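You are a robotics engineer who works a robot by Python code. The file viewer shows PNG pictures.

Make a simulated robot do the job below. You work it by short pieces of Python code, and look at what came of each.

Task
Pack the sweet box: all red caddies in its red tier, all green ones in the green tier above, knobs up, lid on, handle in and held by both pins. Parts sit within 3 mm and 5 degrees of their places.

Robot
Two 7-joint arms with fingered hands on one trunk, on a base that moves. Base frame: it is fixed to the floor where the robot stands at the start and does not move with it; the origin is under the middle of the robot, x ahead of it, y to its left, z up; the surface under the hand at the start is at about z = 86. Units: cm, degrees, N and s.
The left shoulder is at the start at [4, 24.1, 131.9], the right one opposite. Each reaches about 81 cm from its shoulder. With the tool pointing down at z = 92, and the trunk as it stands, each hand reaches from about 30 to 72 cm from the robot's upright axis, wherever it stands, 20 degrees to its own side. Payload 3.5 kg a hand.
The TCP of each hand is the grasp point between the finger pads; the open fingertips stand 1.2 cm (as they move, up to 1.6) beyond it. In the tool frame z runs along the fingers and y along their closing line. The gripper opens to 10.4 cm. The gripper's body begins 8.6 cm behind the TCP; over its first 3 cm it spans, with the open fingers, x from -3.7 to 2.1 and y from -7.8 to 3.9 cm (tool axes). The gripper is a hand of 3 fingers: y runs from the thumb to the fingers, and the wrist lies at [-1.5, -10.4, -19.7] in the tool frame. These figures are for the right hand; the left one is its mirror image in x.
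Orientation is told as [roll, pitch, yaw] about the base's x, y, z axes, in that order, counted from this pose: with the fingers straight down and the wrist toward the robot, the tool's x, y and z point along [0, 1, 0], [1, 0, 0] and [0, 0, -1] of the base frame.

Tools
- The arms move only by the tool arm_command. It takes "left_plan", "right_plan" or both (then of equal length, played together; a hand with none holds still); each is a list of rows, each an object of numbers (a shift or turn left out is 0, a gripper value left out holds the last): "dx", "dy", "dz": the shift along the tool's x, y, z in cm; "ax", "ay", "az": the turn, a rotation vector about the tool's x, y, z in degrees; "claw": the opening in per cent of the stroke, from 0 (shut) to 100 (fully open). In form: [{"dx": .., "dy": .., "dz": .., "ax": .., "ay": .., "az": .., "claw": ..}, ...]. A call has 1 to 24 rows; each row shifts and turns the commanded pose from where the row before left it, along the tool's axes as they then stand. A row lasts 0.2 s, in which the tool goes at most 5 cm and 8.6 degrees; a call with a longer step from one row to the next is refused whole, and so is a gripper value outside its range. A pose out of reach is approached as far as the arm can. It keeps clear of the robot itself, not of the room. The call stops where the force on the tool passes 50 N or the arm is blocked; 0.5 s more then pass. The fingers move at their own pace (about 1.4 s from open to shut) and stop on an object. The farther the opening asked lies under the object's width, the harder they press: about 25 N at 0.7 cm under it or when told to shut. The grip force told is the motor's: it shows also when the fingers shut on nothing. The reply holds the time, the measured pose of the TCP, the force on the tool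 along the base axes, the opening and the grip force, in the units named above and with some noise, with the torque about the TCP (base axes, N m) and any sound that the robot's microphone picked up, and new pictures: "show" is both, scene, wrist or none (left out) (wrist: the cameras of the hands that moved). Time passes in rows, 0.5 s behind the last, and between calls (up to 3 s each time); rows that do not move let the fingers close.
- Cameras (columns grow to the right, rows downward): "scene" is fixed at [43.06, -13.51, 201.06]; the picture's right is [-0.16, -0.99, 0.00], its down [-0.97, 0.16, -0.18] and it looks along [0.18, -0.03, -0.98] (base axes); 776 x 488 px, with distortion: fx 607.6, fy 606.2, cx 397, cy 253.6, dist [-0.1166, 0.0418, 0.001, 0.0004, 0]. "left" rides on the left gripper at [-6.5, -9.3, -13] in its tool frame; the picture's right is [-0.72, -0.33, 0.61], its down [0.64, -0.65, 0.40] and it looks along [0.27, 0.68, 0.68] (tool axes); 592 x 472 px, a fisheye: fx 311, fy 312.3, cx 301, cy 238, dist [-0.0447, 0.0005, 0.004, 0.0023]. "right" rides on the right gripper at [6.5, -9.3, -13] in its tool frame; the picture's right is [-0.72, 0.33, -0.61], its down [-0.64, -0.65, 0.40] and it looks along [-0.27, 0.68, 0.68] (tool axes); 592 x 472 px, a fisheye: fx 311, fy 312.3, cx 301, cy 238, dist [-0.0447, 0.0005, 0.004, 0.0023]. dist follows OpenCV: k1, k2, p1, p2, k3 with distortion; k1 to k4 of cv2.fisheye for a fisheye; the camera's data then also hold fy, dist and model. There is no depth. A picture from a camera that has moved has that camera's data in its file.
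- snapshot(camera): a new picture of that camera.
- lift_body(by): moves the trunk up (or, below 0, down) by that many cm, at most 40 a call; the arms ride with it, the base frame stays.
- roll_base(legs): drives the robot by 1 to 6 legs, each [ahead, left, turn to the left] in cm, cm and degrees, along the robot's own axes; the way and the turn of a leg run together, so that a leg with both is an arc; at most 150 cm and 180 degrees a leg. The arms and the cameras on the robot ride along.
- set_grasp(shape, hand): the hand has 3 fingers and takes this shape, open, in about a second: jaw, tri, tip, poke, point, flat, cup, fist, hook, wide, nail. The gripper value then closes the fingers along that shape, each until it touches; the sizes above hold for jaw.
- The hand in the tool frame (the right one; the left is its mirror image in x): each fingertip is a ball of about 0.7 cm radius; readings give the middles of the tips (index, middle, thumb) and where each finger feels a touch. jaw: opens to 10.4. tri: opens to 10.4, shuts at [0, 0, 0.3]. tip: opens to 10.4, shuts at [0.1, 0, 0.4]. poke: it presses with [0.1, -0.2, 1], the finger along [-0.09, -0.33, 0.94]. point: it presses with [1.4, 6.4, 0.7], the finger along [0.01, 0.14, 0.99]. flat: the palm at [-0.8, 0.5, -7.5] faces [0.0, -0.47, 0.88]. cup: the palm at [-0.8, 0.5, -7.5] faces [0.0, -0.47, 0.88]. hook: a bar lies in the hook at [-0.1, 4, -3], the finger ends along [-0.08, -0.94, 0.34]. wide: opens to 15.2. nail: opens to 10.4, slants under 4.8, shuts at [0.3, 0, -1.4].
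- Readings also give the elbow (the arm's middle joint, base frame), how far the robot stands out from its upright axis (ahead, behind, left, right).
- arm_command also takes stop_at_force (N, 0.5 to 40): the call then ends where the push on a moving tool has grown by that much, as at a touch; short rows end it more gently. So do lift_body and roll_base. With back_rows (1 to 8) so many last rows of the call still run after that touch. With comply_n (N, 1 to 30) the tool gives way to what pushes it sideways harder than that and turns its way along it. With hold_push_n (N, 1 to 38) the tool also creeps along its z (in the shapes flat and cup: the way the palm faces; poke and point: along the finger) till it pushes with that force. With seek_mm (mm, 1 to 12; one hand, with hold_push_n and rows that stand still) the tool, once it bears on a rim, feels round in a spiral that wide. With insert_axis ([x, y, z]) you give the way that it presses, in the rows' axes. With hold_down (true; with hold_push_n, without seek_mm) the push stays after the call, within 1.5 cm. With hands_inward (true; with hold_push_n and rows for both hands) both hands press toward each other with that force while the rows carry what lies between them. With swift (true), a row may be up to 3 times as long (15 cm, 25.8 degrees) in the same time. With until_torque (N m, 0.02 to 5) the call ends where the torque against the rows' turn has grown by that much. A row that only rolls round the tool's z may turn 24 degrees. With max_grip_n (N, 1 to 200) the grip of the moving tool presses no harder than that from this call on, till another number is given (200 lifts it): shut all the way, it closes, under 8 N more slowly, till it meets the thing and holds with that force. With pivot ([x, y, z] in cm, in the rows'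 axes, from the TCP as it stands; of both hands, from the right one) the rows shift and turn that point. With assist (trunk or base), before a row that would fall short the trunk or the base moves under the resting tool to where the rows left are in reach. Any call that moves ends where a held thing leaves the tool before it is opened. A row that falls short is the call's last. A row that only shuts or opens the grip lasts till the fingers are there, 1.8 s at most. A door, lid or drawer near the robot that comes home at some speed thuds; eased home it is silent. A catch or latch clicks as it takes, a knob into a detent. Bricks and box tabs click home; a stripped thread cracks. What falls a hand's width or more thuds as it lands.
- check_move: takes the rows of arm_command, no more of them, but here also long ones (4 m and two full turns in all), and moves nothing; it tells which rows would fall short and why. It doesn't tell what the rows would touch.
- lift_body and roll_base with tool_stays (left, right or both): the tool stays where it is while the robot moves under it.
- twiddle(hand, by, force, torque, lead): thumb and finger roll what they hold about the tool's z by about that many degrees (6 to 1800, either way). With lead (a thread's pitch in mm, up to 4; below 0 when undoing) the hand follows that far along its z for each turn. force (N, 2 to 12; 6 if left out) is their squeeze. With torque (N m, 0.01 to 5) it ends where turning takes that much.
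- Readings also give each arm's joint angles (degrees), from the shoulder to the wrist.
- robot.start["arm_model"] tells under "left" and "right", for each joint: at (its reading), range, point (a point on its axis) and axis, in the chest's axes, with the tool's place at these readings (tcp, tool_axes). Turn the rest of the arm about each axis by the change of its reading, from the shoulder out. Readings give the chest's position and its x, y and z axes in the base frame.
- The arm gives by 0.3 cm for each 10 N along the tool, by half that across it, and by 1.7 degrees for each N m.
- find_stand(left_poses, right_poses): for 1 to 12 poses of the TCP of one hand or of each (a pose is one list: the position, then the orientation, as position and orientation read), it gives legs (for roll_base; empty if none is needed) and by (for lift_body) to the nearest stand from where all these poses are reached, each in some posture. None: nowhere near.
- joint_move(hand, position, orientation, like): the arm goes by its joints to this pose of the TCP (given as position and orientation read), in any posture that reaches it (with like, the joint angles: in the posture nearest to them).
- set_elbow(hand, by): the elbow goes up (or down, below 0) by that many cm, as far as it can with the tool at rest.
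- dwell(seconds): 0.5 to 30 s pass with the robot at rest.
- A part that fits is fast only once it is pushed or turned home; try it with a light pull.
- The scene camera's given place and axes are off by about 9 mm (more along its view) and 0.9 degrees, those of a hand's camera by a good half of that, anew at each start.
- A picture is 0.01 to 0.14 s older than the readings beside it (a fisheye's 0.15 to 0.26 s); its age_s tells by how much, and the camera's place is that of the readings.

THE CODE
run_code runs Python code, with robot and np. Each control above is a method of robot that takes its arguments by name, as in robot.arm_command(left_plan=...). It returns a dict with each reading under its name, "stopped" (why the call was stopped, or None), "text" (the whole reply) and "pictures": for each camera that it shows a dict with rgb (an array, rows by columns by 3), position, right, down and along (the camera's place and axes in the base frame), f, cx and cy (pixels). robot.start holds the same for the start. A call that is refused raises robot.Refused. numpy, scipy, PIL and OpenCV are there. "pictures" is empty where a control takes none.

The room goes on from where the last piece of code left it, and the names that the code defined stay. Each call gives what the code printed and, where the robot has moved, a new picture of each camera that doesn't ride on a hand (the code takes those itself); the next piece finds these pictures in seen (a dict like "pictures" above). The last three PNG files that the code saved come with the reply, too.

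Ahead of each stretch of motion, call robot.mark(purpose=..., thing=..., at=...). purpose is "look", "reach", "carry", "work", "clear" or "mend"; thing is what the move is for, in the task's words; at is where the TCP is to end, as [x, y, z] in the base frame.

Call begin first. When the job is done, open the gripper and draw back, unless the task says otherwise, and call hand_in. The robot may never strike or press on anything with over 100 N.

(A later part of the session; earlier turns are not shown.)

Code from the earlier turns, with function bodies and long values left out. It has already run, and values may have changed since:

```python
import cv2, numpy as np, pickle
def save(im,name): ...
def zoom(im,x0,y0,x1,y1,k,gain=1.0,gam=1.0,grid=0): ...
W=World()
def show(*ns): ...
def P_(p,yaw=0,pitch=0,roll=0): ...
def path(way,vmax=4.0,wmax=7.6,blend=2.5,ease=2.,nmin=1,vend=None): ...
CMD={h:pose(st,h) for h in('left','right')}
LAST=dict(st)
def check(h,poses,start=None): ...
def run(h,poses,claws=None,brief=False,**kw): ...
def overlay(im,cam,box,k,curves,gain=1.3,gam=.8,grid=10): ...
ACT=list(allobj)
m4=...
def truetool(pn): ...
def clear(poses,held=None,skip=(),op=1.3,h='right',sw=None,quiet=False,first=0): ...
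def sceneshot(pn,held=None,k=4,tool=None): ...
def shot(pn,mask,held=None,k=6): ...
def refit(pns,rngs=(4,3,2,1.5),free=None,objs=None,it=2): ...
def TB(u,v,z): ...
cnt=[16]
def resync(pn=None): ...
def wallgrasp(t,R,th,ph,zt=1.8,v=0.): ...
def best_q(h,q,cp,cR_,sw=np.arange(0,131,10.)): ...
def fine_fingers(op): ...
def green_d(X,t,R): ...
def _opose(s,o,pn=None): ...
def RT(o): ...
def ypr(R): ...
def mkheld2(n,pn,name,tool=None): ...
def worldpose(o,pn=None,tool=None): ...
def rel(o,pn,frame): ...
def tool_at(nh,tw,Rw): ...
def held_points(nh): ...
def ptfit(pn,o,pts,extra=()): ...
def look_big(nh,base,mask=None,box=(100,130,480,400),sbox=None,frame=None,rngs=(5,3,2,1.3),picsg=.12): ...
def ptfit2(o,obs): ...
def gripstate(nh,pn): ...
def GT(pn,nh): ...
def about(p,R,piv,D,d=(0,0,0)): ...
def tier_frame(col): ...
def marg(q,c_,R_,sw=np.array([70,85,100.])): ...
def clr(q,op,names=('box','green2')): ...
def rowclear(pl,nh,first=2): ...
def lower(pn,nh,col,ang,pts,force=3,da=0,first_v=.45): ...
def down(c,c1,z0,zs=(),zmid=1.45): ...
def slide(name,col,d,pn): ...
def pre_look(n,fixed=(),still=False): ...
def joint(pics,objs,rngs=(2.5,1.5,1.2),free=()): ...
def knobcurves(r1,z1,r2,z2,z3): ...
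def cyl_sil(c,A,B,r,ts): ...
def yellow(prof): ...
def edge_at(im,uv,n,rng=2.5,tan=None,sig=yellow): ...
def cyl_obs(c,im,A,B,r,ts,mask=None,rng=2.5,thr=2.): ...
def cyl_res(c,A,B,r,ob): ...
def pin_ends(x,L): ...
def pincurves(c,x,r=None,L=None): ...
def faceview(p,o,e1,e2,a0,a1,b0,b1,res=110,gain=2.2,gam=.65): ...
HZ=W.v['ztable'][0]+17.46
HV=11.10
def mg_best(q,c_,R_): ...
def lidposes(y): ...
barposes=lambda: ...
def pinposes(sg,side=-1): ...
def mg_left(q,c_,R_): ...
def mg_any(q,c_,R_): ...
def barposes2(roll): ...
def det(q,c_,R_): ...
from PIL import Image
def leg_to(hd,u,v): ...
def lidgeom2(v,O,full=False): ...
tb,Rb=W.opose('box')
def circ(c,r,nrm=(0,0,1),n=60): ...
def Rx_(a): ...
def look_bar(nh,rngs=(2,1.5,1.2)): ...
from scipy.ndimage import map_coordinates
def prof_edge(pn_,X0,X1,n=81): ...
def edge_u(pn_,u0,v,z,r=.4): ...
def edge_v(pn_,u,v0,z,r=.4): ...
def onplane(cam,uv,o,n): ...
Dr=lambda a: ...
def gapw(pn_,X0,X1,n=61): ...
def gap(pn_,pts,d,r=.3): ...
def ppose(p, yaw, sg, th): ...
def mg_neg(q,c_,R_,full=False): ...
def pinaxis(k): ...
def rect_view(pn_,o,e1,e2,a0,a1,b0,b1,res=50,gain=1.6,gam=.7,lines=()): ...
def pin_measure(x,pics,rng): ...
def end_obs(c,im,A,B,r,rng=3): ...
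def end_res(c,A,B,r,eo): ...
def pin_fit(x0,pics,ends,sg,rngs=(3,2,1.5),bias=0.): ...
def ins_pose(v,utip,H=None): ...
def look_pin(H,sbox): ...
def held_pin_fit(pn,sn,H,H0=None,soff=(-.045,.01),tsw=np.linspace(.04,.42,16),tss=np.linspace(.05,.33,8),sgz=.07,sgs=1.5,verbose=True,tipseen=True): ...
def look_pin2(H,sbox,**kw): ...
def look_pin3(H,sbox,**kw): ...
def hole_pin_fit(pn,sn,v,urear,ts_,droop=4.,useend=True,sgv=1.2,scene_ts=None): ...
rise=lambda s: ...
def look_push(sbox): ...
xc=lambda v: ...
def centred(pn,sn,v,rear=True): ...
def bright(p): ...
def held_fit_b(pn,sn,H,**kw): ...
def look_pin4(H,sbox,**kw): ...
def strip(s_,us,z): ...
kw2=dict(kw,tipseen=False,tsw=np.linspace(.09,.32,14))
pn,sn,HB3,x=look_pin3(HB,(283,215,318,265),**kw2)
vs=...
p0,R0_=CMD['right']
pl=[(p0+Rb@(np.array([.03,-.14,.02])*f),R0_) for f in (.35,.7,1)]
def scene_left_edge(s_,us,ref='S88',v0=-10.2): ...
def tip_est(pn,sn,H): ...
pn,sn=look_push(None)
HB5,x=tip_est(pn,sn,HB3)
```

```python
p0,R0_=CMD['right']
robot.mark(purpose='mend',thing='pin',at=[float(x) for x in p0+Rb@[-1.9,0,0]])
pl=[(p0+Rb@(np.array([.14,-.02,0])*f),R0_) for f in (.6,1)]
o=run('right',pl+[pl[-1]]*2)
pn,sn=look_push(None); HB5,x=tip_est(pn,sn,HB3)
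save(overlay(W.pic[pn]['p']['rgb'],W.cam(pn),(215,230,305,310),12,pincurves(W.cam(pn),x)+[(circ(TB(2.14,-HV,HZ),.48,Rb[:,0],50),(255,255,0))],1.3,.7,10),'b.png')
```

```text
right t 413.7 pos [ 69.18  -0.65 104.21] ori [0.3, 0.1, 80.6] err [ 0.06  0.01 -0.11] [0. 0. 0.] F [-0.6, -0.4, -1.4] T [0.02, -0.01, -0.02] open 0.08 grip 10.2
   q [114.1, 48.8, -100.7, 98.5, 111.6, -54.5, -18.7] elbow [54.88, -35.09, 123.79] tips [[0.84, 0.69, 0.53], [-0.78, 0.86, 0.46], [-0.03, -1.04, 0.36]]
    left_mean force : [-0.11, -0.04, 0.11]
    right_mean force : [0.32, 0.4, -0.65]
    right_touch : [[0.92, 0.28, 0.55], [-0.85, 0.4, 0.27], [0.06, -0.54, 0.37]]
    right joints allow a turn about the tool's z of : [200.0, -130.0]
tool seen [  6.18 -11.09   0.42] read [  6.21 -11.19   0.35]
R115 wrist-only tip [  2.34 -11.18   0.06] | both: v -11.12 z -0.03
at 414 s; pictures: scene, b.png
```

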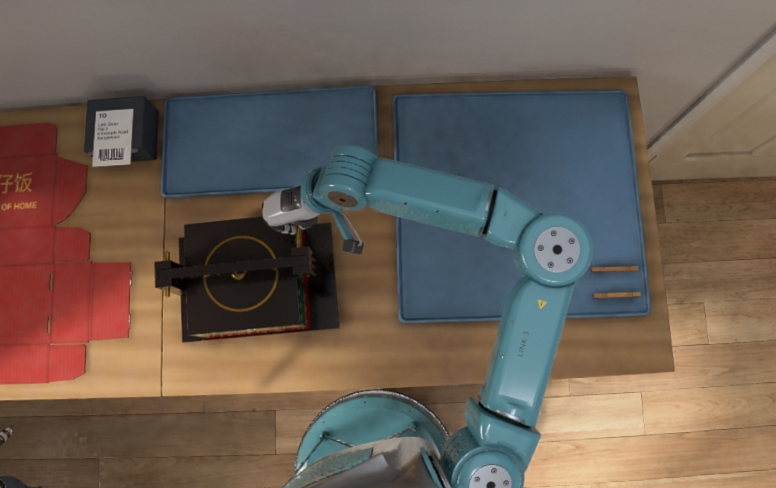

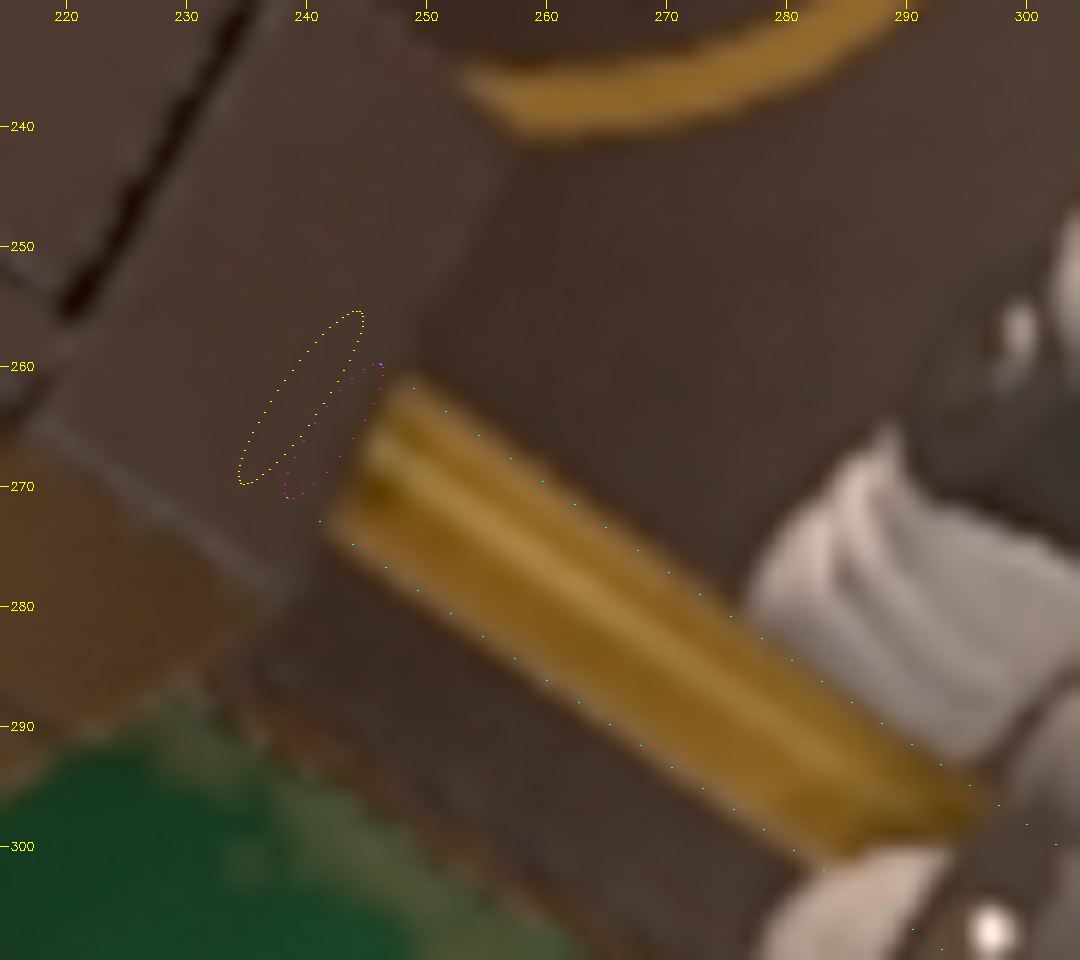

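```python
p0,R0_=CMD['right']
steps=np.cumsum([.07,.07,.07,.08,.08,.1,.14,.2,.25,.22,.16,.16,.16,.2,.18]); print(steps[-1])
pl=[(p0+Rb@[-s_,0,.02],R0_) for s_ in steps]
robot.mark(purpose='work',thing='pin',at=[float(x) for x in pl[-1][0]])
o=run('right',pl+[pl[-1]]*2,stop_at_force=3)
pn,sn=look_push(None)
if o['stopped']:
    HB6,x=tip_est(pn,sn,HB5)
save(zoom(W.pic[pn]['p']['rgb'],200,210,320,320,9,1.5,.7,10),'b.png')
```

```text
2.1399999999999997
right t 417.3 pos [ 66.92  -0.4  104.24] ori [0.3, 0.1, 80.6] err [-0.06  0.1  -0.1 ] [0. 0. 0.] F [0.6, -0.6, 0.2] T [-0.01, -0.01, 0.01] open 0.13 grip 10.2
   q [115.1, 50.4, -100.9, 104.2, 109.1, -53.5, -13.7] elbow [54.46, -36.13, 123.83] tips [[0.92, 0.77, 0.53], [-0.96, 0.85, 0.33], [-0.01, -0.96, 0.4]]
    left_mean force : [0.42, -0.01, 0.29]
    right_mean force : [0.08, -0.1, -0.52]
    right_touch : [[0.9, 0.36, 0.38], [-0.92, 0.36, 0.39], [-0.05, -0.36, 0.24]]
    right joints allow a turn about the tool's z of : [200.0, -150.0]
tool seen [  4.04 -11.06   0.47] read [  4.05 -11.17   0.38]
at 417 s; pictures: scene, b.png
```

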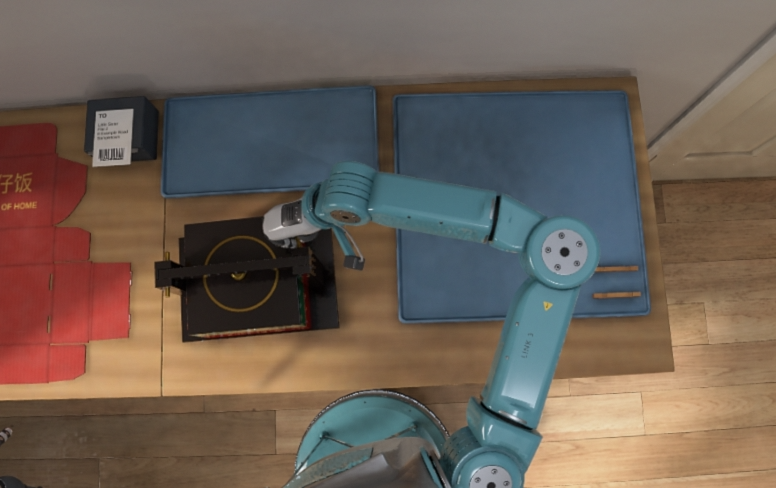

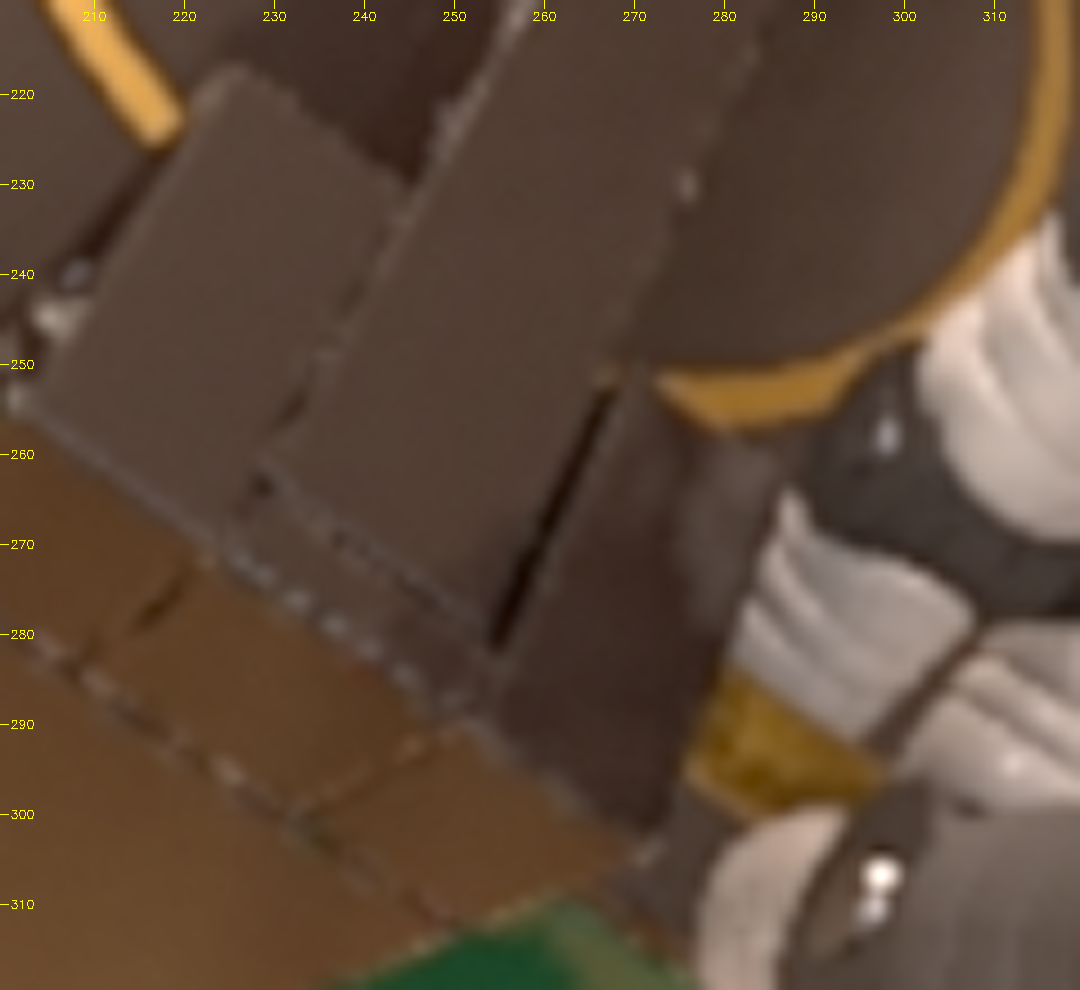

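```python
p0,R0_=CMD['right']
robot.mark(purpose='reach',thing='pin',at=[float(x) for x in p0+Rb@[5.9,-.3,-.62]])
o=run('right',[(p0,R0_)]*2,[16,16])
if o['right_opening']>1.3:
    pl=[(p0+Rb@np.array(d),R0_) for d in ([.7,0,0],[2.2,0,-.1],[3.9,0,-.3],[5.3,0,-.5],[5.85,-.1,-.62],[5.9,-.3,-.62],[5.9,-.3,-.62],[5.9,-.3,-.62])]
    o=run('right',pl,[16,16,16,16,16,0,0,0])
    pn,sn=look_push(None); tp,tR=truetool(pn)
    x=hole_pin_fit(pn,sn,-HV,7.65,np.linspace(.38,.96,20),droop=6)
    ball=tp+tR@np.array([.86,.4,.47]); print('index ball',(Rb.T@(ball-TB(0,0,HZ))).round(2))
    cw=W.cam(pn); cs=W.cam(sn)
    save(overlay(W.pic[pn]['p']['rgb'],cw,(180,180,320,320),8,pincurves(cw,x)+[(circ(ball,.7,ball-cw.t,60),(255,0,0))],1.3,.7,10),'b.png')
    save(overlay(W.pic[sn]['p']['rgb'],cs,(280,195,320,255),16,pincurves(cs,x)+[(circ(ball,.7,ball-cs.t,40),(255,0,0))],1.3,.7,5),'c.png')
```

```text
right t 418.7 pos [ 66.92  -0.39 104.24] ori [0.3, 0.1, 80.6] err [-0.06  0.11 -0.1 ] [0. 0. 0.] F [0.8, -0.2, -0.3] T [0.03, 0.02, 0.01] open 1.68 grip 0.0
   q [115.1, 50.4, -100.9, 104.2, 109.1, -53.5, -13.7] elbow [54.24, -35.98, 123.81] tips [[0.91, 1.66, 0.4], [-0.88, 1.6, 0.4], [0.07, -1.69, 0.29]]
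    left_mean force : [0.28, 0.14, 0.05]
    right_mean force : [0.15, -0.13, -0.03]
    right joints allow a turn about the tool's z of : [200.0, -150.0]
right t 420.8 pos [ 72.72  -1.18 103.73] ori [0.3, 0.1, 80.6] err [-0.12  0.07  0.01] [0. 0. 0.] F [-0.1, 0.3, 0.2] T [0.02, 0.0, -0.02] open 0.02 grip 9.8
   q [110.2, 46.2, -97.6, 88.4, 113.8, -57.6, -26.4] elbow [55.66, -34.03, 122.42] tips [[0.92, 0.36, 0.42], [-0.95, 0.48, 0.39], [0.04, -0.39, 0.27]]
    left_mean force : [-0.2, -0.02, -0.21]
    right_mean force : [0.13, -0.04, 0.0]
    right joints allow a turn about the tool's z of : [200.0, -80.0]
tool seen [  9.93 -11.38  -0.1 ] read [  9.81 -11.23  -0.12]
y [ 0.07 -0.07 -0.14  4.62  7.52  0.41] rear end [  7.52 -11.04  -0.5 ] tip [  0.07 -11.03   0.1 ]
index ball [  9.1  -10.91  -0.57]
at 421 s; pictures: scene, b.png, c.png
```

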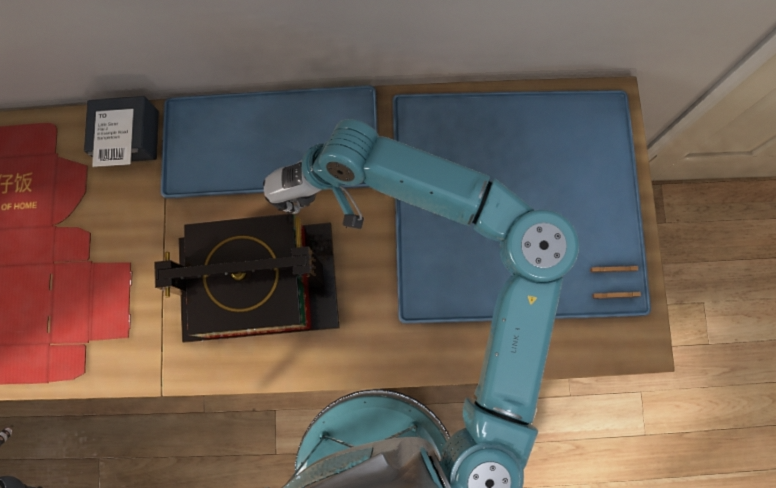

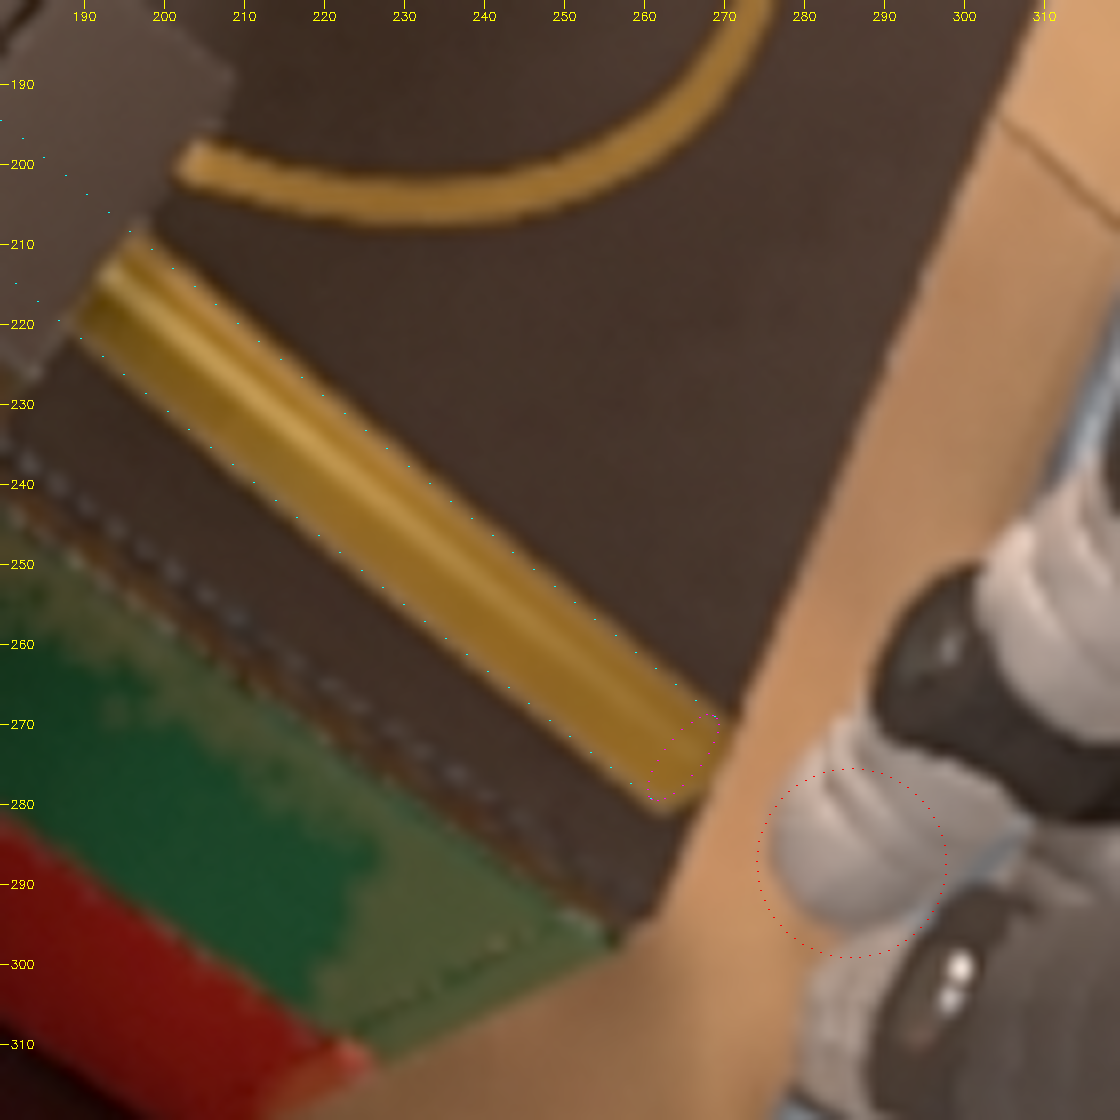

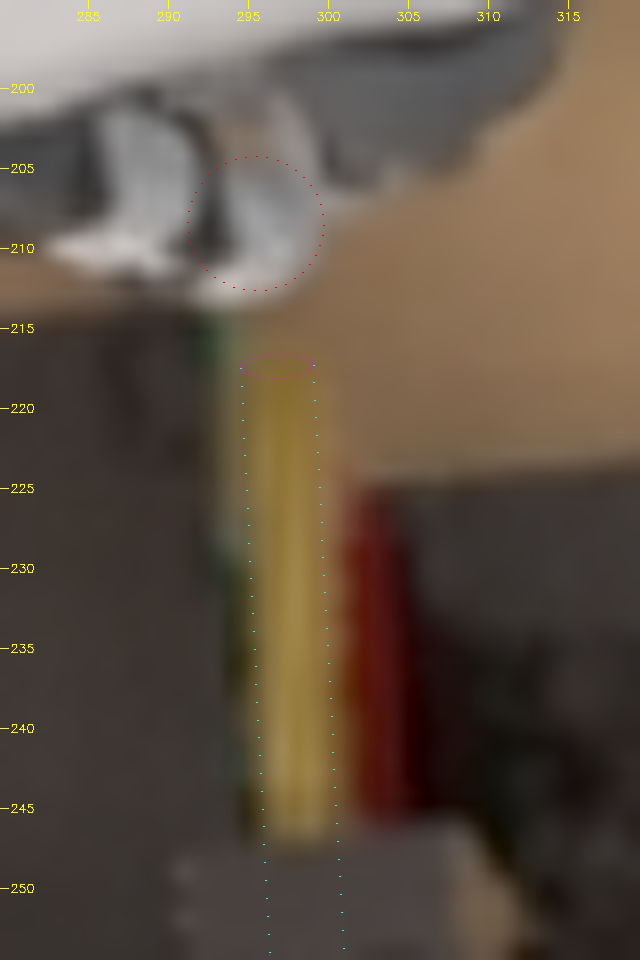

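```python
p0,R0_=CMD['right']
steps=np.cumsum([.3,.3,.2,.25,.25,.2,.15,.15,.2,.3,.4,.45,.45,.45,.3,.2]); print(steps[-1])
rise=lambda s:-.08+.36*np.clip((s-.7)/1.7,0,1)
pl=[(p0+Rb@[-s_,-.2*min(1,s_/.55),rise(s_)],R0_) for s_ in steps]
robot.mark(purpose='work',thing='pin',at=[float(x) for x in pl[-1][0]])
o=run('right',pl+[pl[-1]]*2,stop_at_force=3.5)
pn,sn=look_push(None)
cw=W.cam(pn); cs=W.cam(sn)
save(overlay(W.pic[pn]['p']['rgb'],cw,(150,170,310,330),7,pincurves(cw,xc(-HV)),1.3,.7,10),'b.png')
save(overlay(W.pic[sn]['p']['rgb'],cs,(280,222,325,292),14,pincurves(cs,xc(-HV)),1.3,.7,5),'c.png')
```

```text
4.55
right t 424.5 pos [ 68.18  -1.03 103.78] ori [0.3, 0.1, 80.6] err [-0.11  0.07 -0.22] [0. 0. 0.] F [0.0, 0.6, 0.4] T [-0.01, -0.01, 0.0] open 0.02 grip 9.4
   q [112.8, 50.5, -99.5, 101.3, 109.6, -54.4, -17.0] elbow [54.29, -36.09, 123.33] tips [[0.92, 0.36, 0.42], [-0.82, 0.52, 0.3], [0.01, -0.25, 0.31]]
    left_mean force : [-0.29, 0.45, 0.06]
    right_mean force : [0.09, 0.62, -0.12]
    right joints allow a turn about the tool's z of : [200.0, -140.0]
tool seen [  5.38 -11.62   0.11] read [  5.4  -11.73   0.2 ]
at 425 s; pictures: scene, b.png, c.png
```

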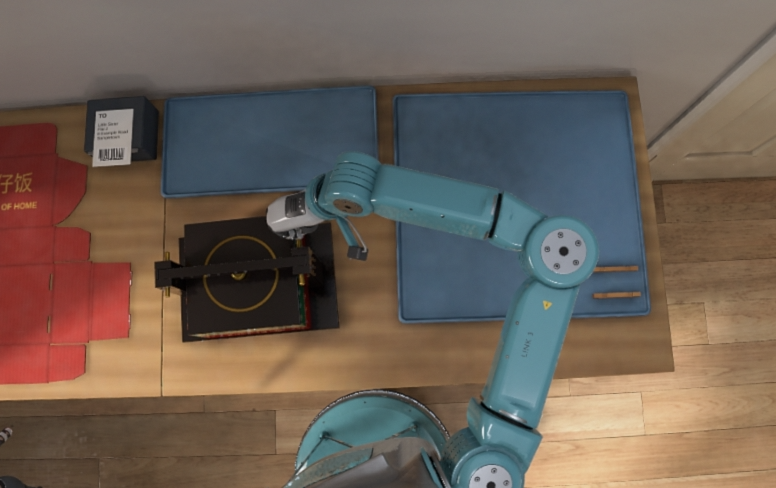

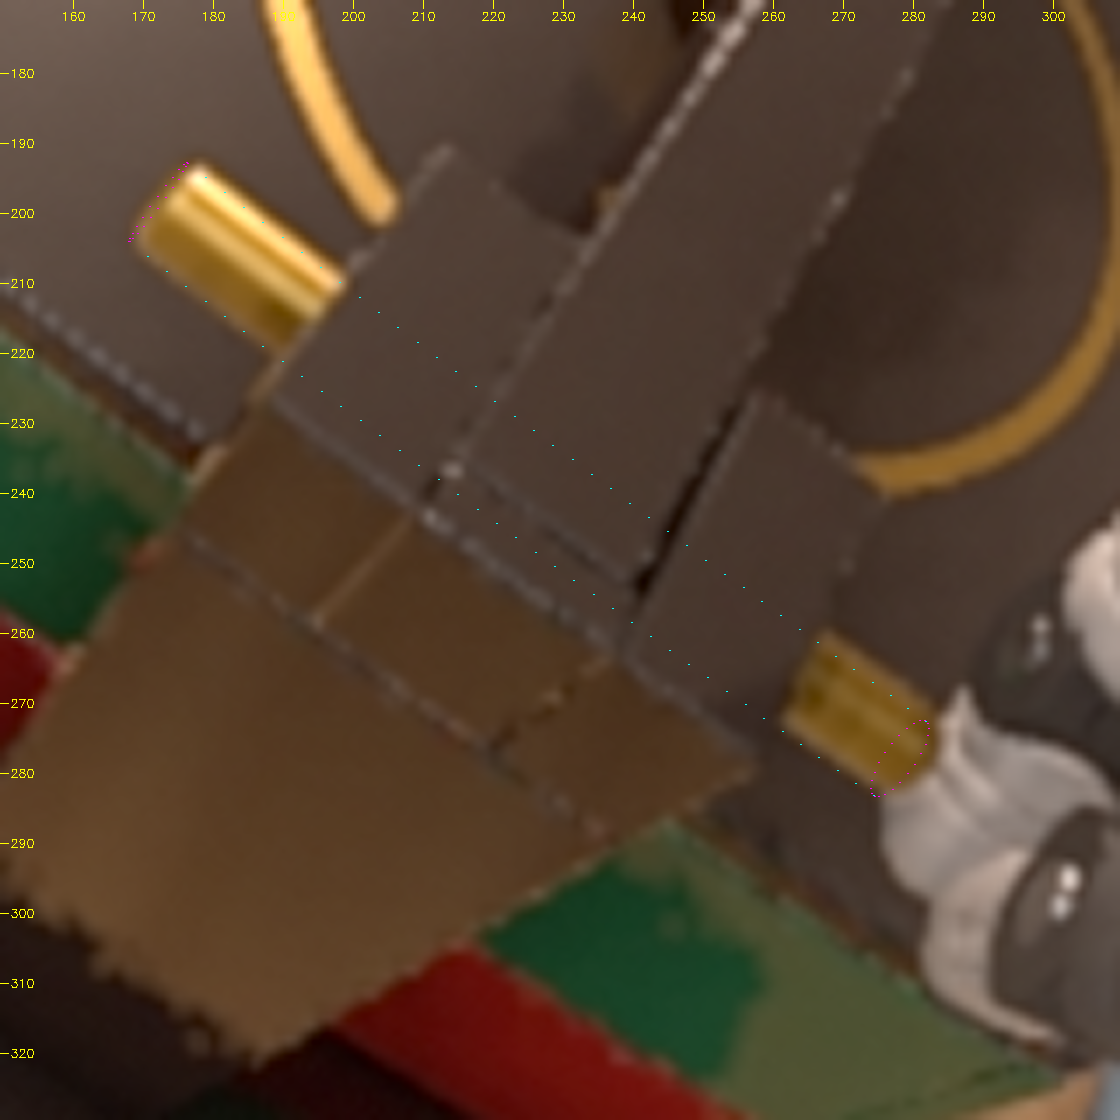

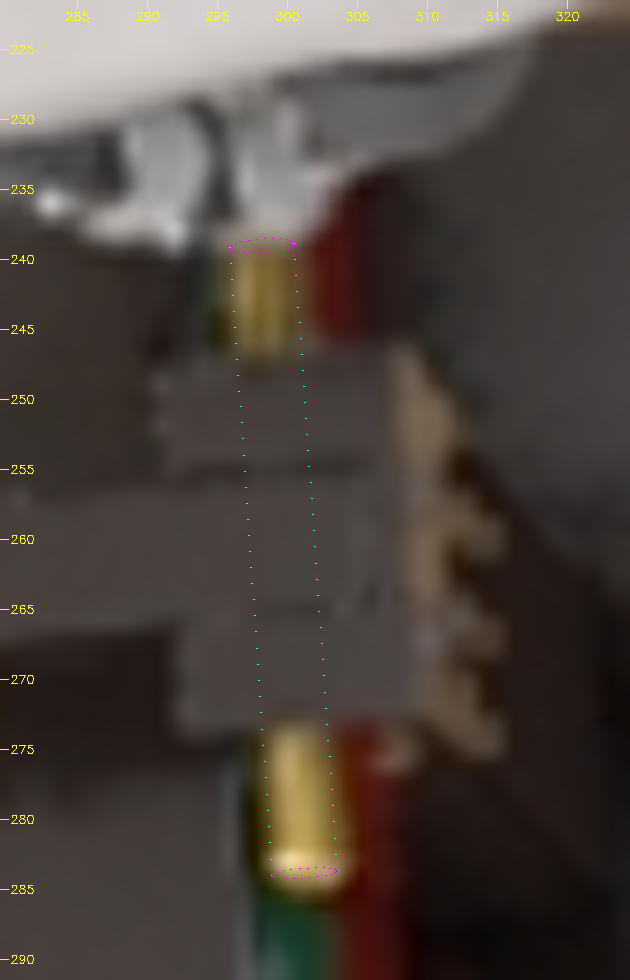

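```python
x=centred(pn,sn,-HV,False)
resync(pn); p0,R0_=CMD['right']
end=P_([66,-23,111],72)
way=[(p0,R0_),(p0+Rb@[2.5,-1.2,1.2],R0_),P_([70,-12,109],78),end]
pl=[(p0+Rb@[.5,0,.05],R0_)]+path(way,vmax=3.6,blend=2.5,ease=1.2); print(len(pl),[tuple(q[0].round(1).tolist()) for q in pl])
ck=check('right',pl); clear(pl,op=8,first=4)
if 'every row' in ck['text']:
    robot.mark(purpose='clear',thing='pin',at=[float(x_) for x_ in end[0]])
    o=run('right',pl+[pl[-1]]*2,[None,None,20,45,75]+[100]*(len(pl)-3))
```

```text
wrist [ 0.06  0.06 -0.09] 0.3 -1.0 7.47
scene ends -3.76 3.8 mid 0.06
resync [-0.07  0.08 -0.04]
10 [(68.7, -1.1, 104.0), (69.2, -1.7, 104.5), (70.5, -4.1, 105.8), (70.3, -7.0, 107.0), (70.1, -10.0, 108.2), (69.6, -13.0, 109.1), (68.6, -15.9, 109.7), (67.5, -18.8, 110.2), (66.4, -21.8, 110.8), (66.0, -23.0, 111.0)]
check: every row is in reach
clear {'tips': (6.05, 'box12', 4), 'hand': (7.75, 'box13', 4), 'arm': (24.19, 'lid50', 4)} swivel 96.0 min joint margin 29
right t 427.1 pos [ 66.06 -22.71 111.02] ori [-0.1, -0.2, 72.2] err [0.06 0.29 0.02] [ 0.16 -0.16  0.2 ] F [0.5, -0.1, -0.9] T [0.0, 0.01, 0.02] open 9.78 grip 0.0
   q [119.4, 83.2, -90.0, 105.7, 117.2, -77.4, -30.3] elbow [42.89, -48.04, 120.86] tips [[0.88, 5.79, 0.28], [-0.88, 5.9, 0.39], [0.08, -5.99, 0.2]]
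    left_mean force : [0.24, -0.09, 0.02]
    right_mean force : [-0.29, 0.21, -0.21]
    right joints allow a turn about the tool's z of : [200.0, -140.0]
at 427 s; pictures: scene
```

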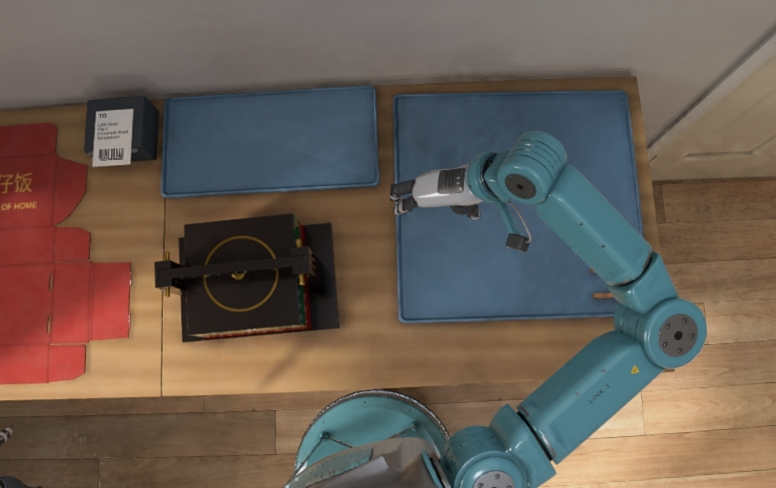

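```python
cnt[0]+=1; pn='R%d'%cnt[0]; sn='S%d'%cnt[0]; shot(pn,m4,k=10); W.sg['pic:'+pn][:]=.2
refit([pn],(4,3,2,1.3),free=['pic:'+pn],objs=ACT); sceneshot(sn,k=12); W.pic[sn]['mask']=None
for v_ in (HV,-HV):
    a_=edge_u(sn,-3.72,v_,HZ); b_=edge_u(sn,3.75,v_,HZ); print('pin at v',v_,'ends',round(a_,2),round(b_,2),'mid',round((a_+b_)/2+.05,2))
W.obj['boxf']=dict(W.obj['box']); W.par('pose:boxf',W.v['pose:box'],[.5,.5,0,2,0,0]); W.pic[sn]['objs']=[x_ if x_!='box' else 'boxf' for x_ in ACT]
refit([sn],(2,1.3),free=['pose:boxf'],objs=['boxf']); show('pose:boxf','pose:box')
cw=W.cam(pn); cs=W.cam(sn)
save(overlay(W.pic[pn]['p']['rgb'],cw,(130,20,430,300),4,[],1.4,.7,20),'a.png')
save(overlay(W.pic[sn]['p']['rgb'],cs,(145,200,350,350),6,pincurves(cs,xc(HV))+pincurves(cs,xc(-HV)),1.6,.7,10),'b.png')
s0=robot.start['pictures']['scene']['rgb']; s1=np.clip(W.pic[sn]['p']['rgb'],0,255).astype(np.uint8)
Image.fromarray(np.vstack([s0,np.asarray(seen['scene']['rgb'])])).save('c.png')
```

```text
pin at v 11.1 ends -3.78 3.87 mid 0.1
pin at v -11.1 ends -3.75 3.77 mid 0.06
pose:boxf [nan nan nan nan nan nan] +- [0.5 0.5 0.  2.  0.  0. ]
pose:box [63.76 11.03  0.   -4.4   0.    0.  ] +- [0.05 0.04 0.   0.04 0.   0.  ]
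at 436 s; pictures: a.png, b.png, c.png
```

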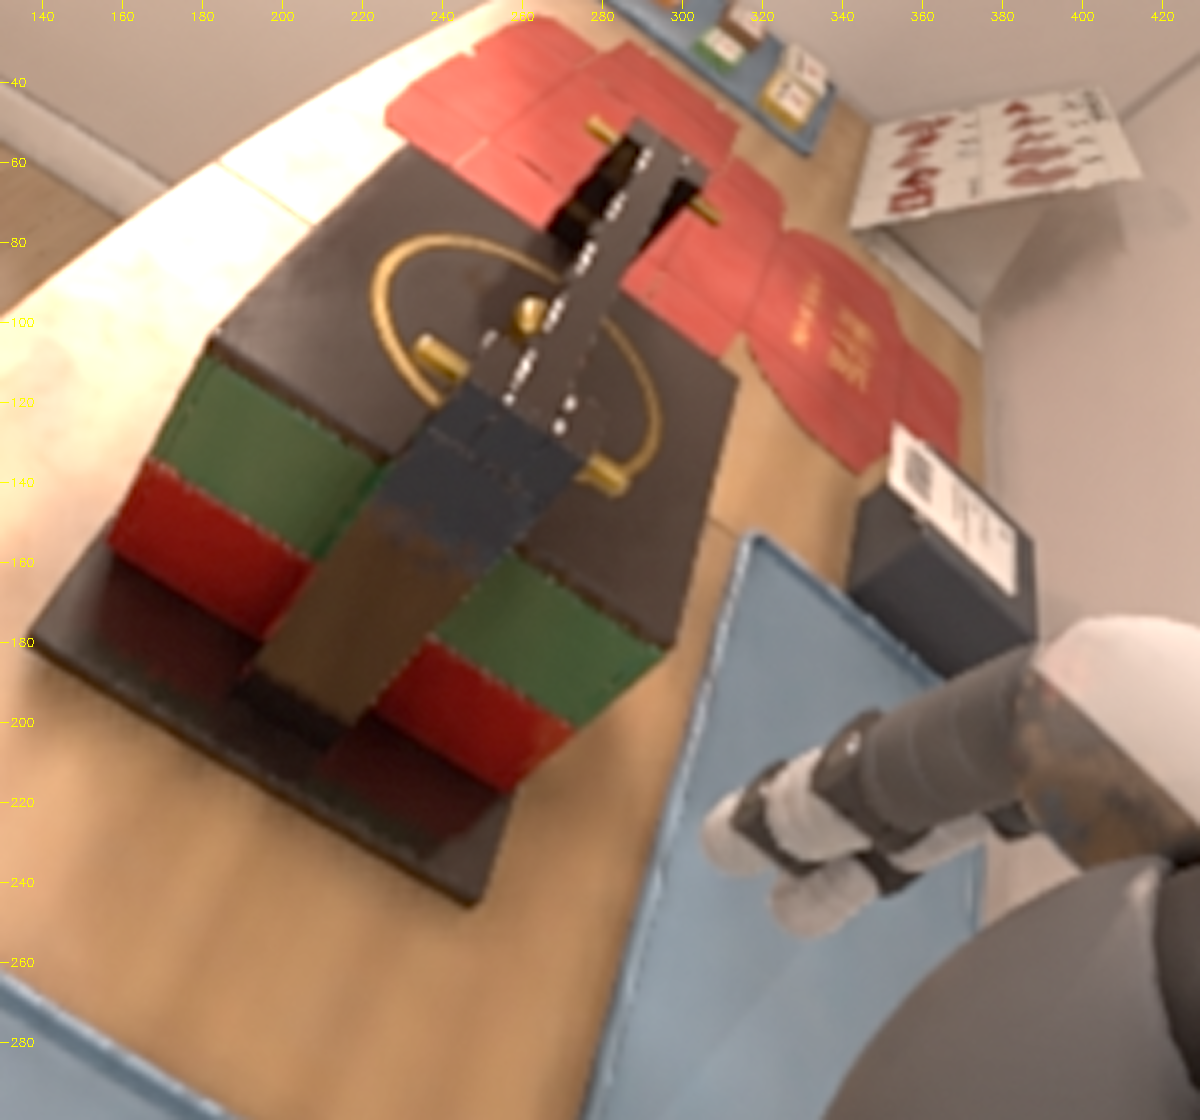

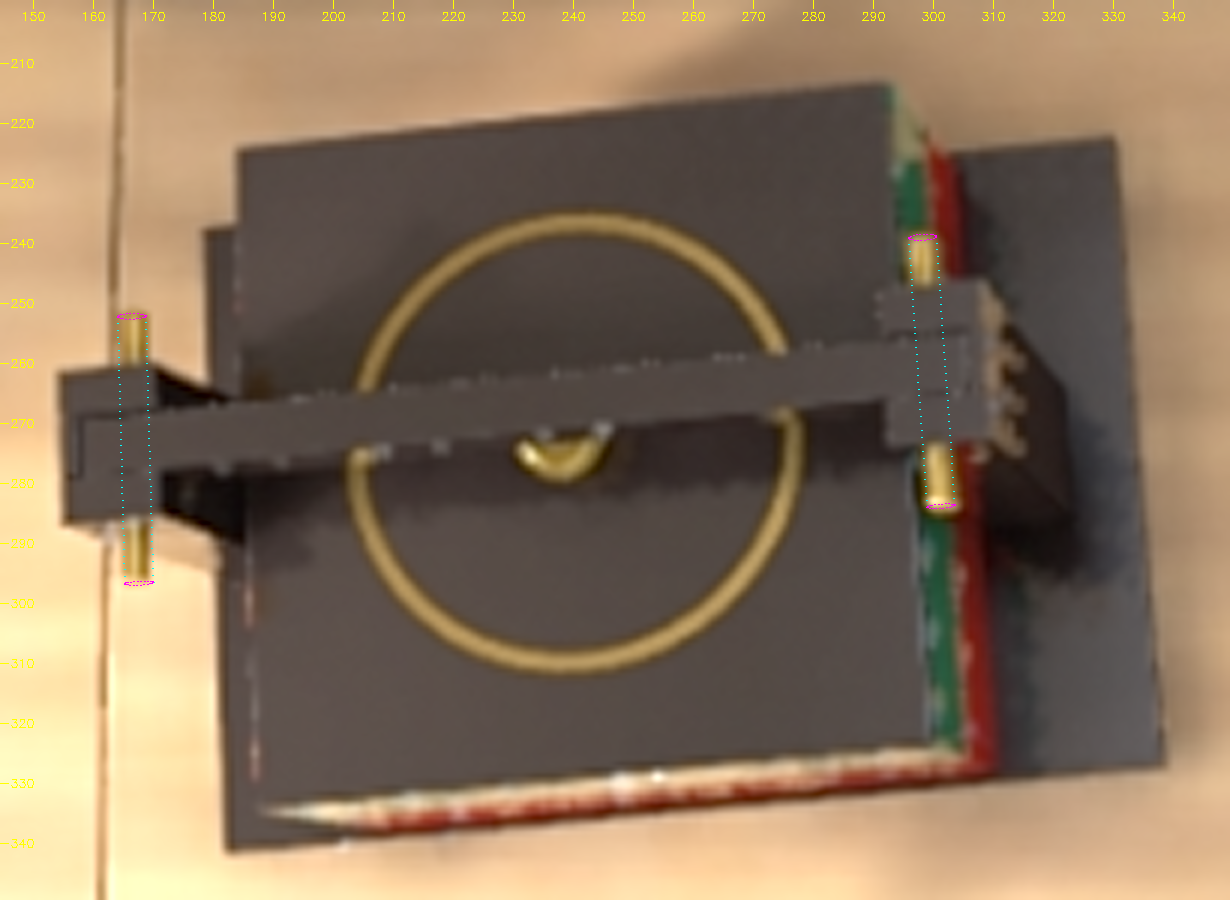

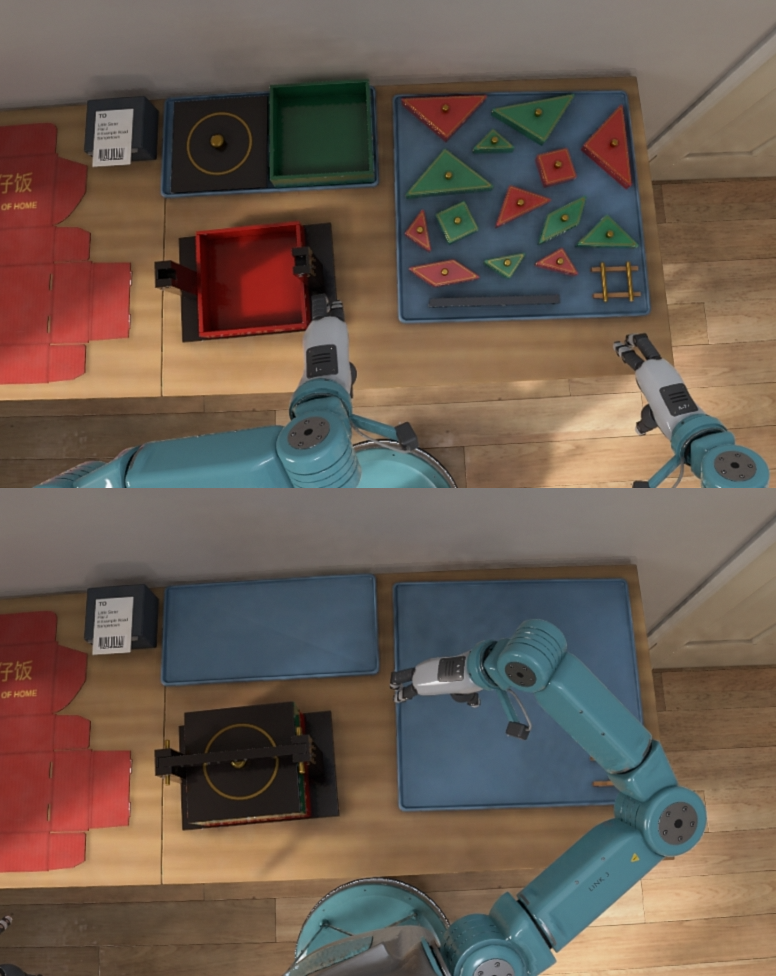

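Request:
hand_in()

```text
Handed in.
```

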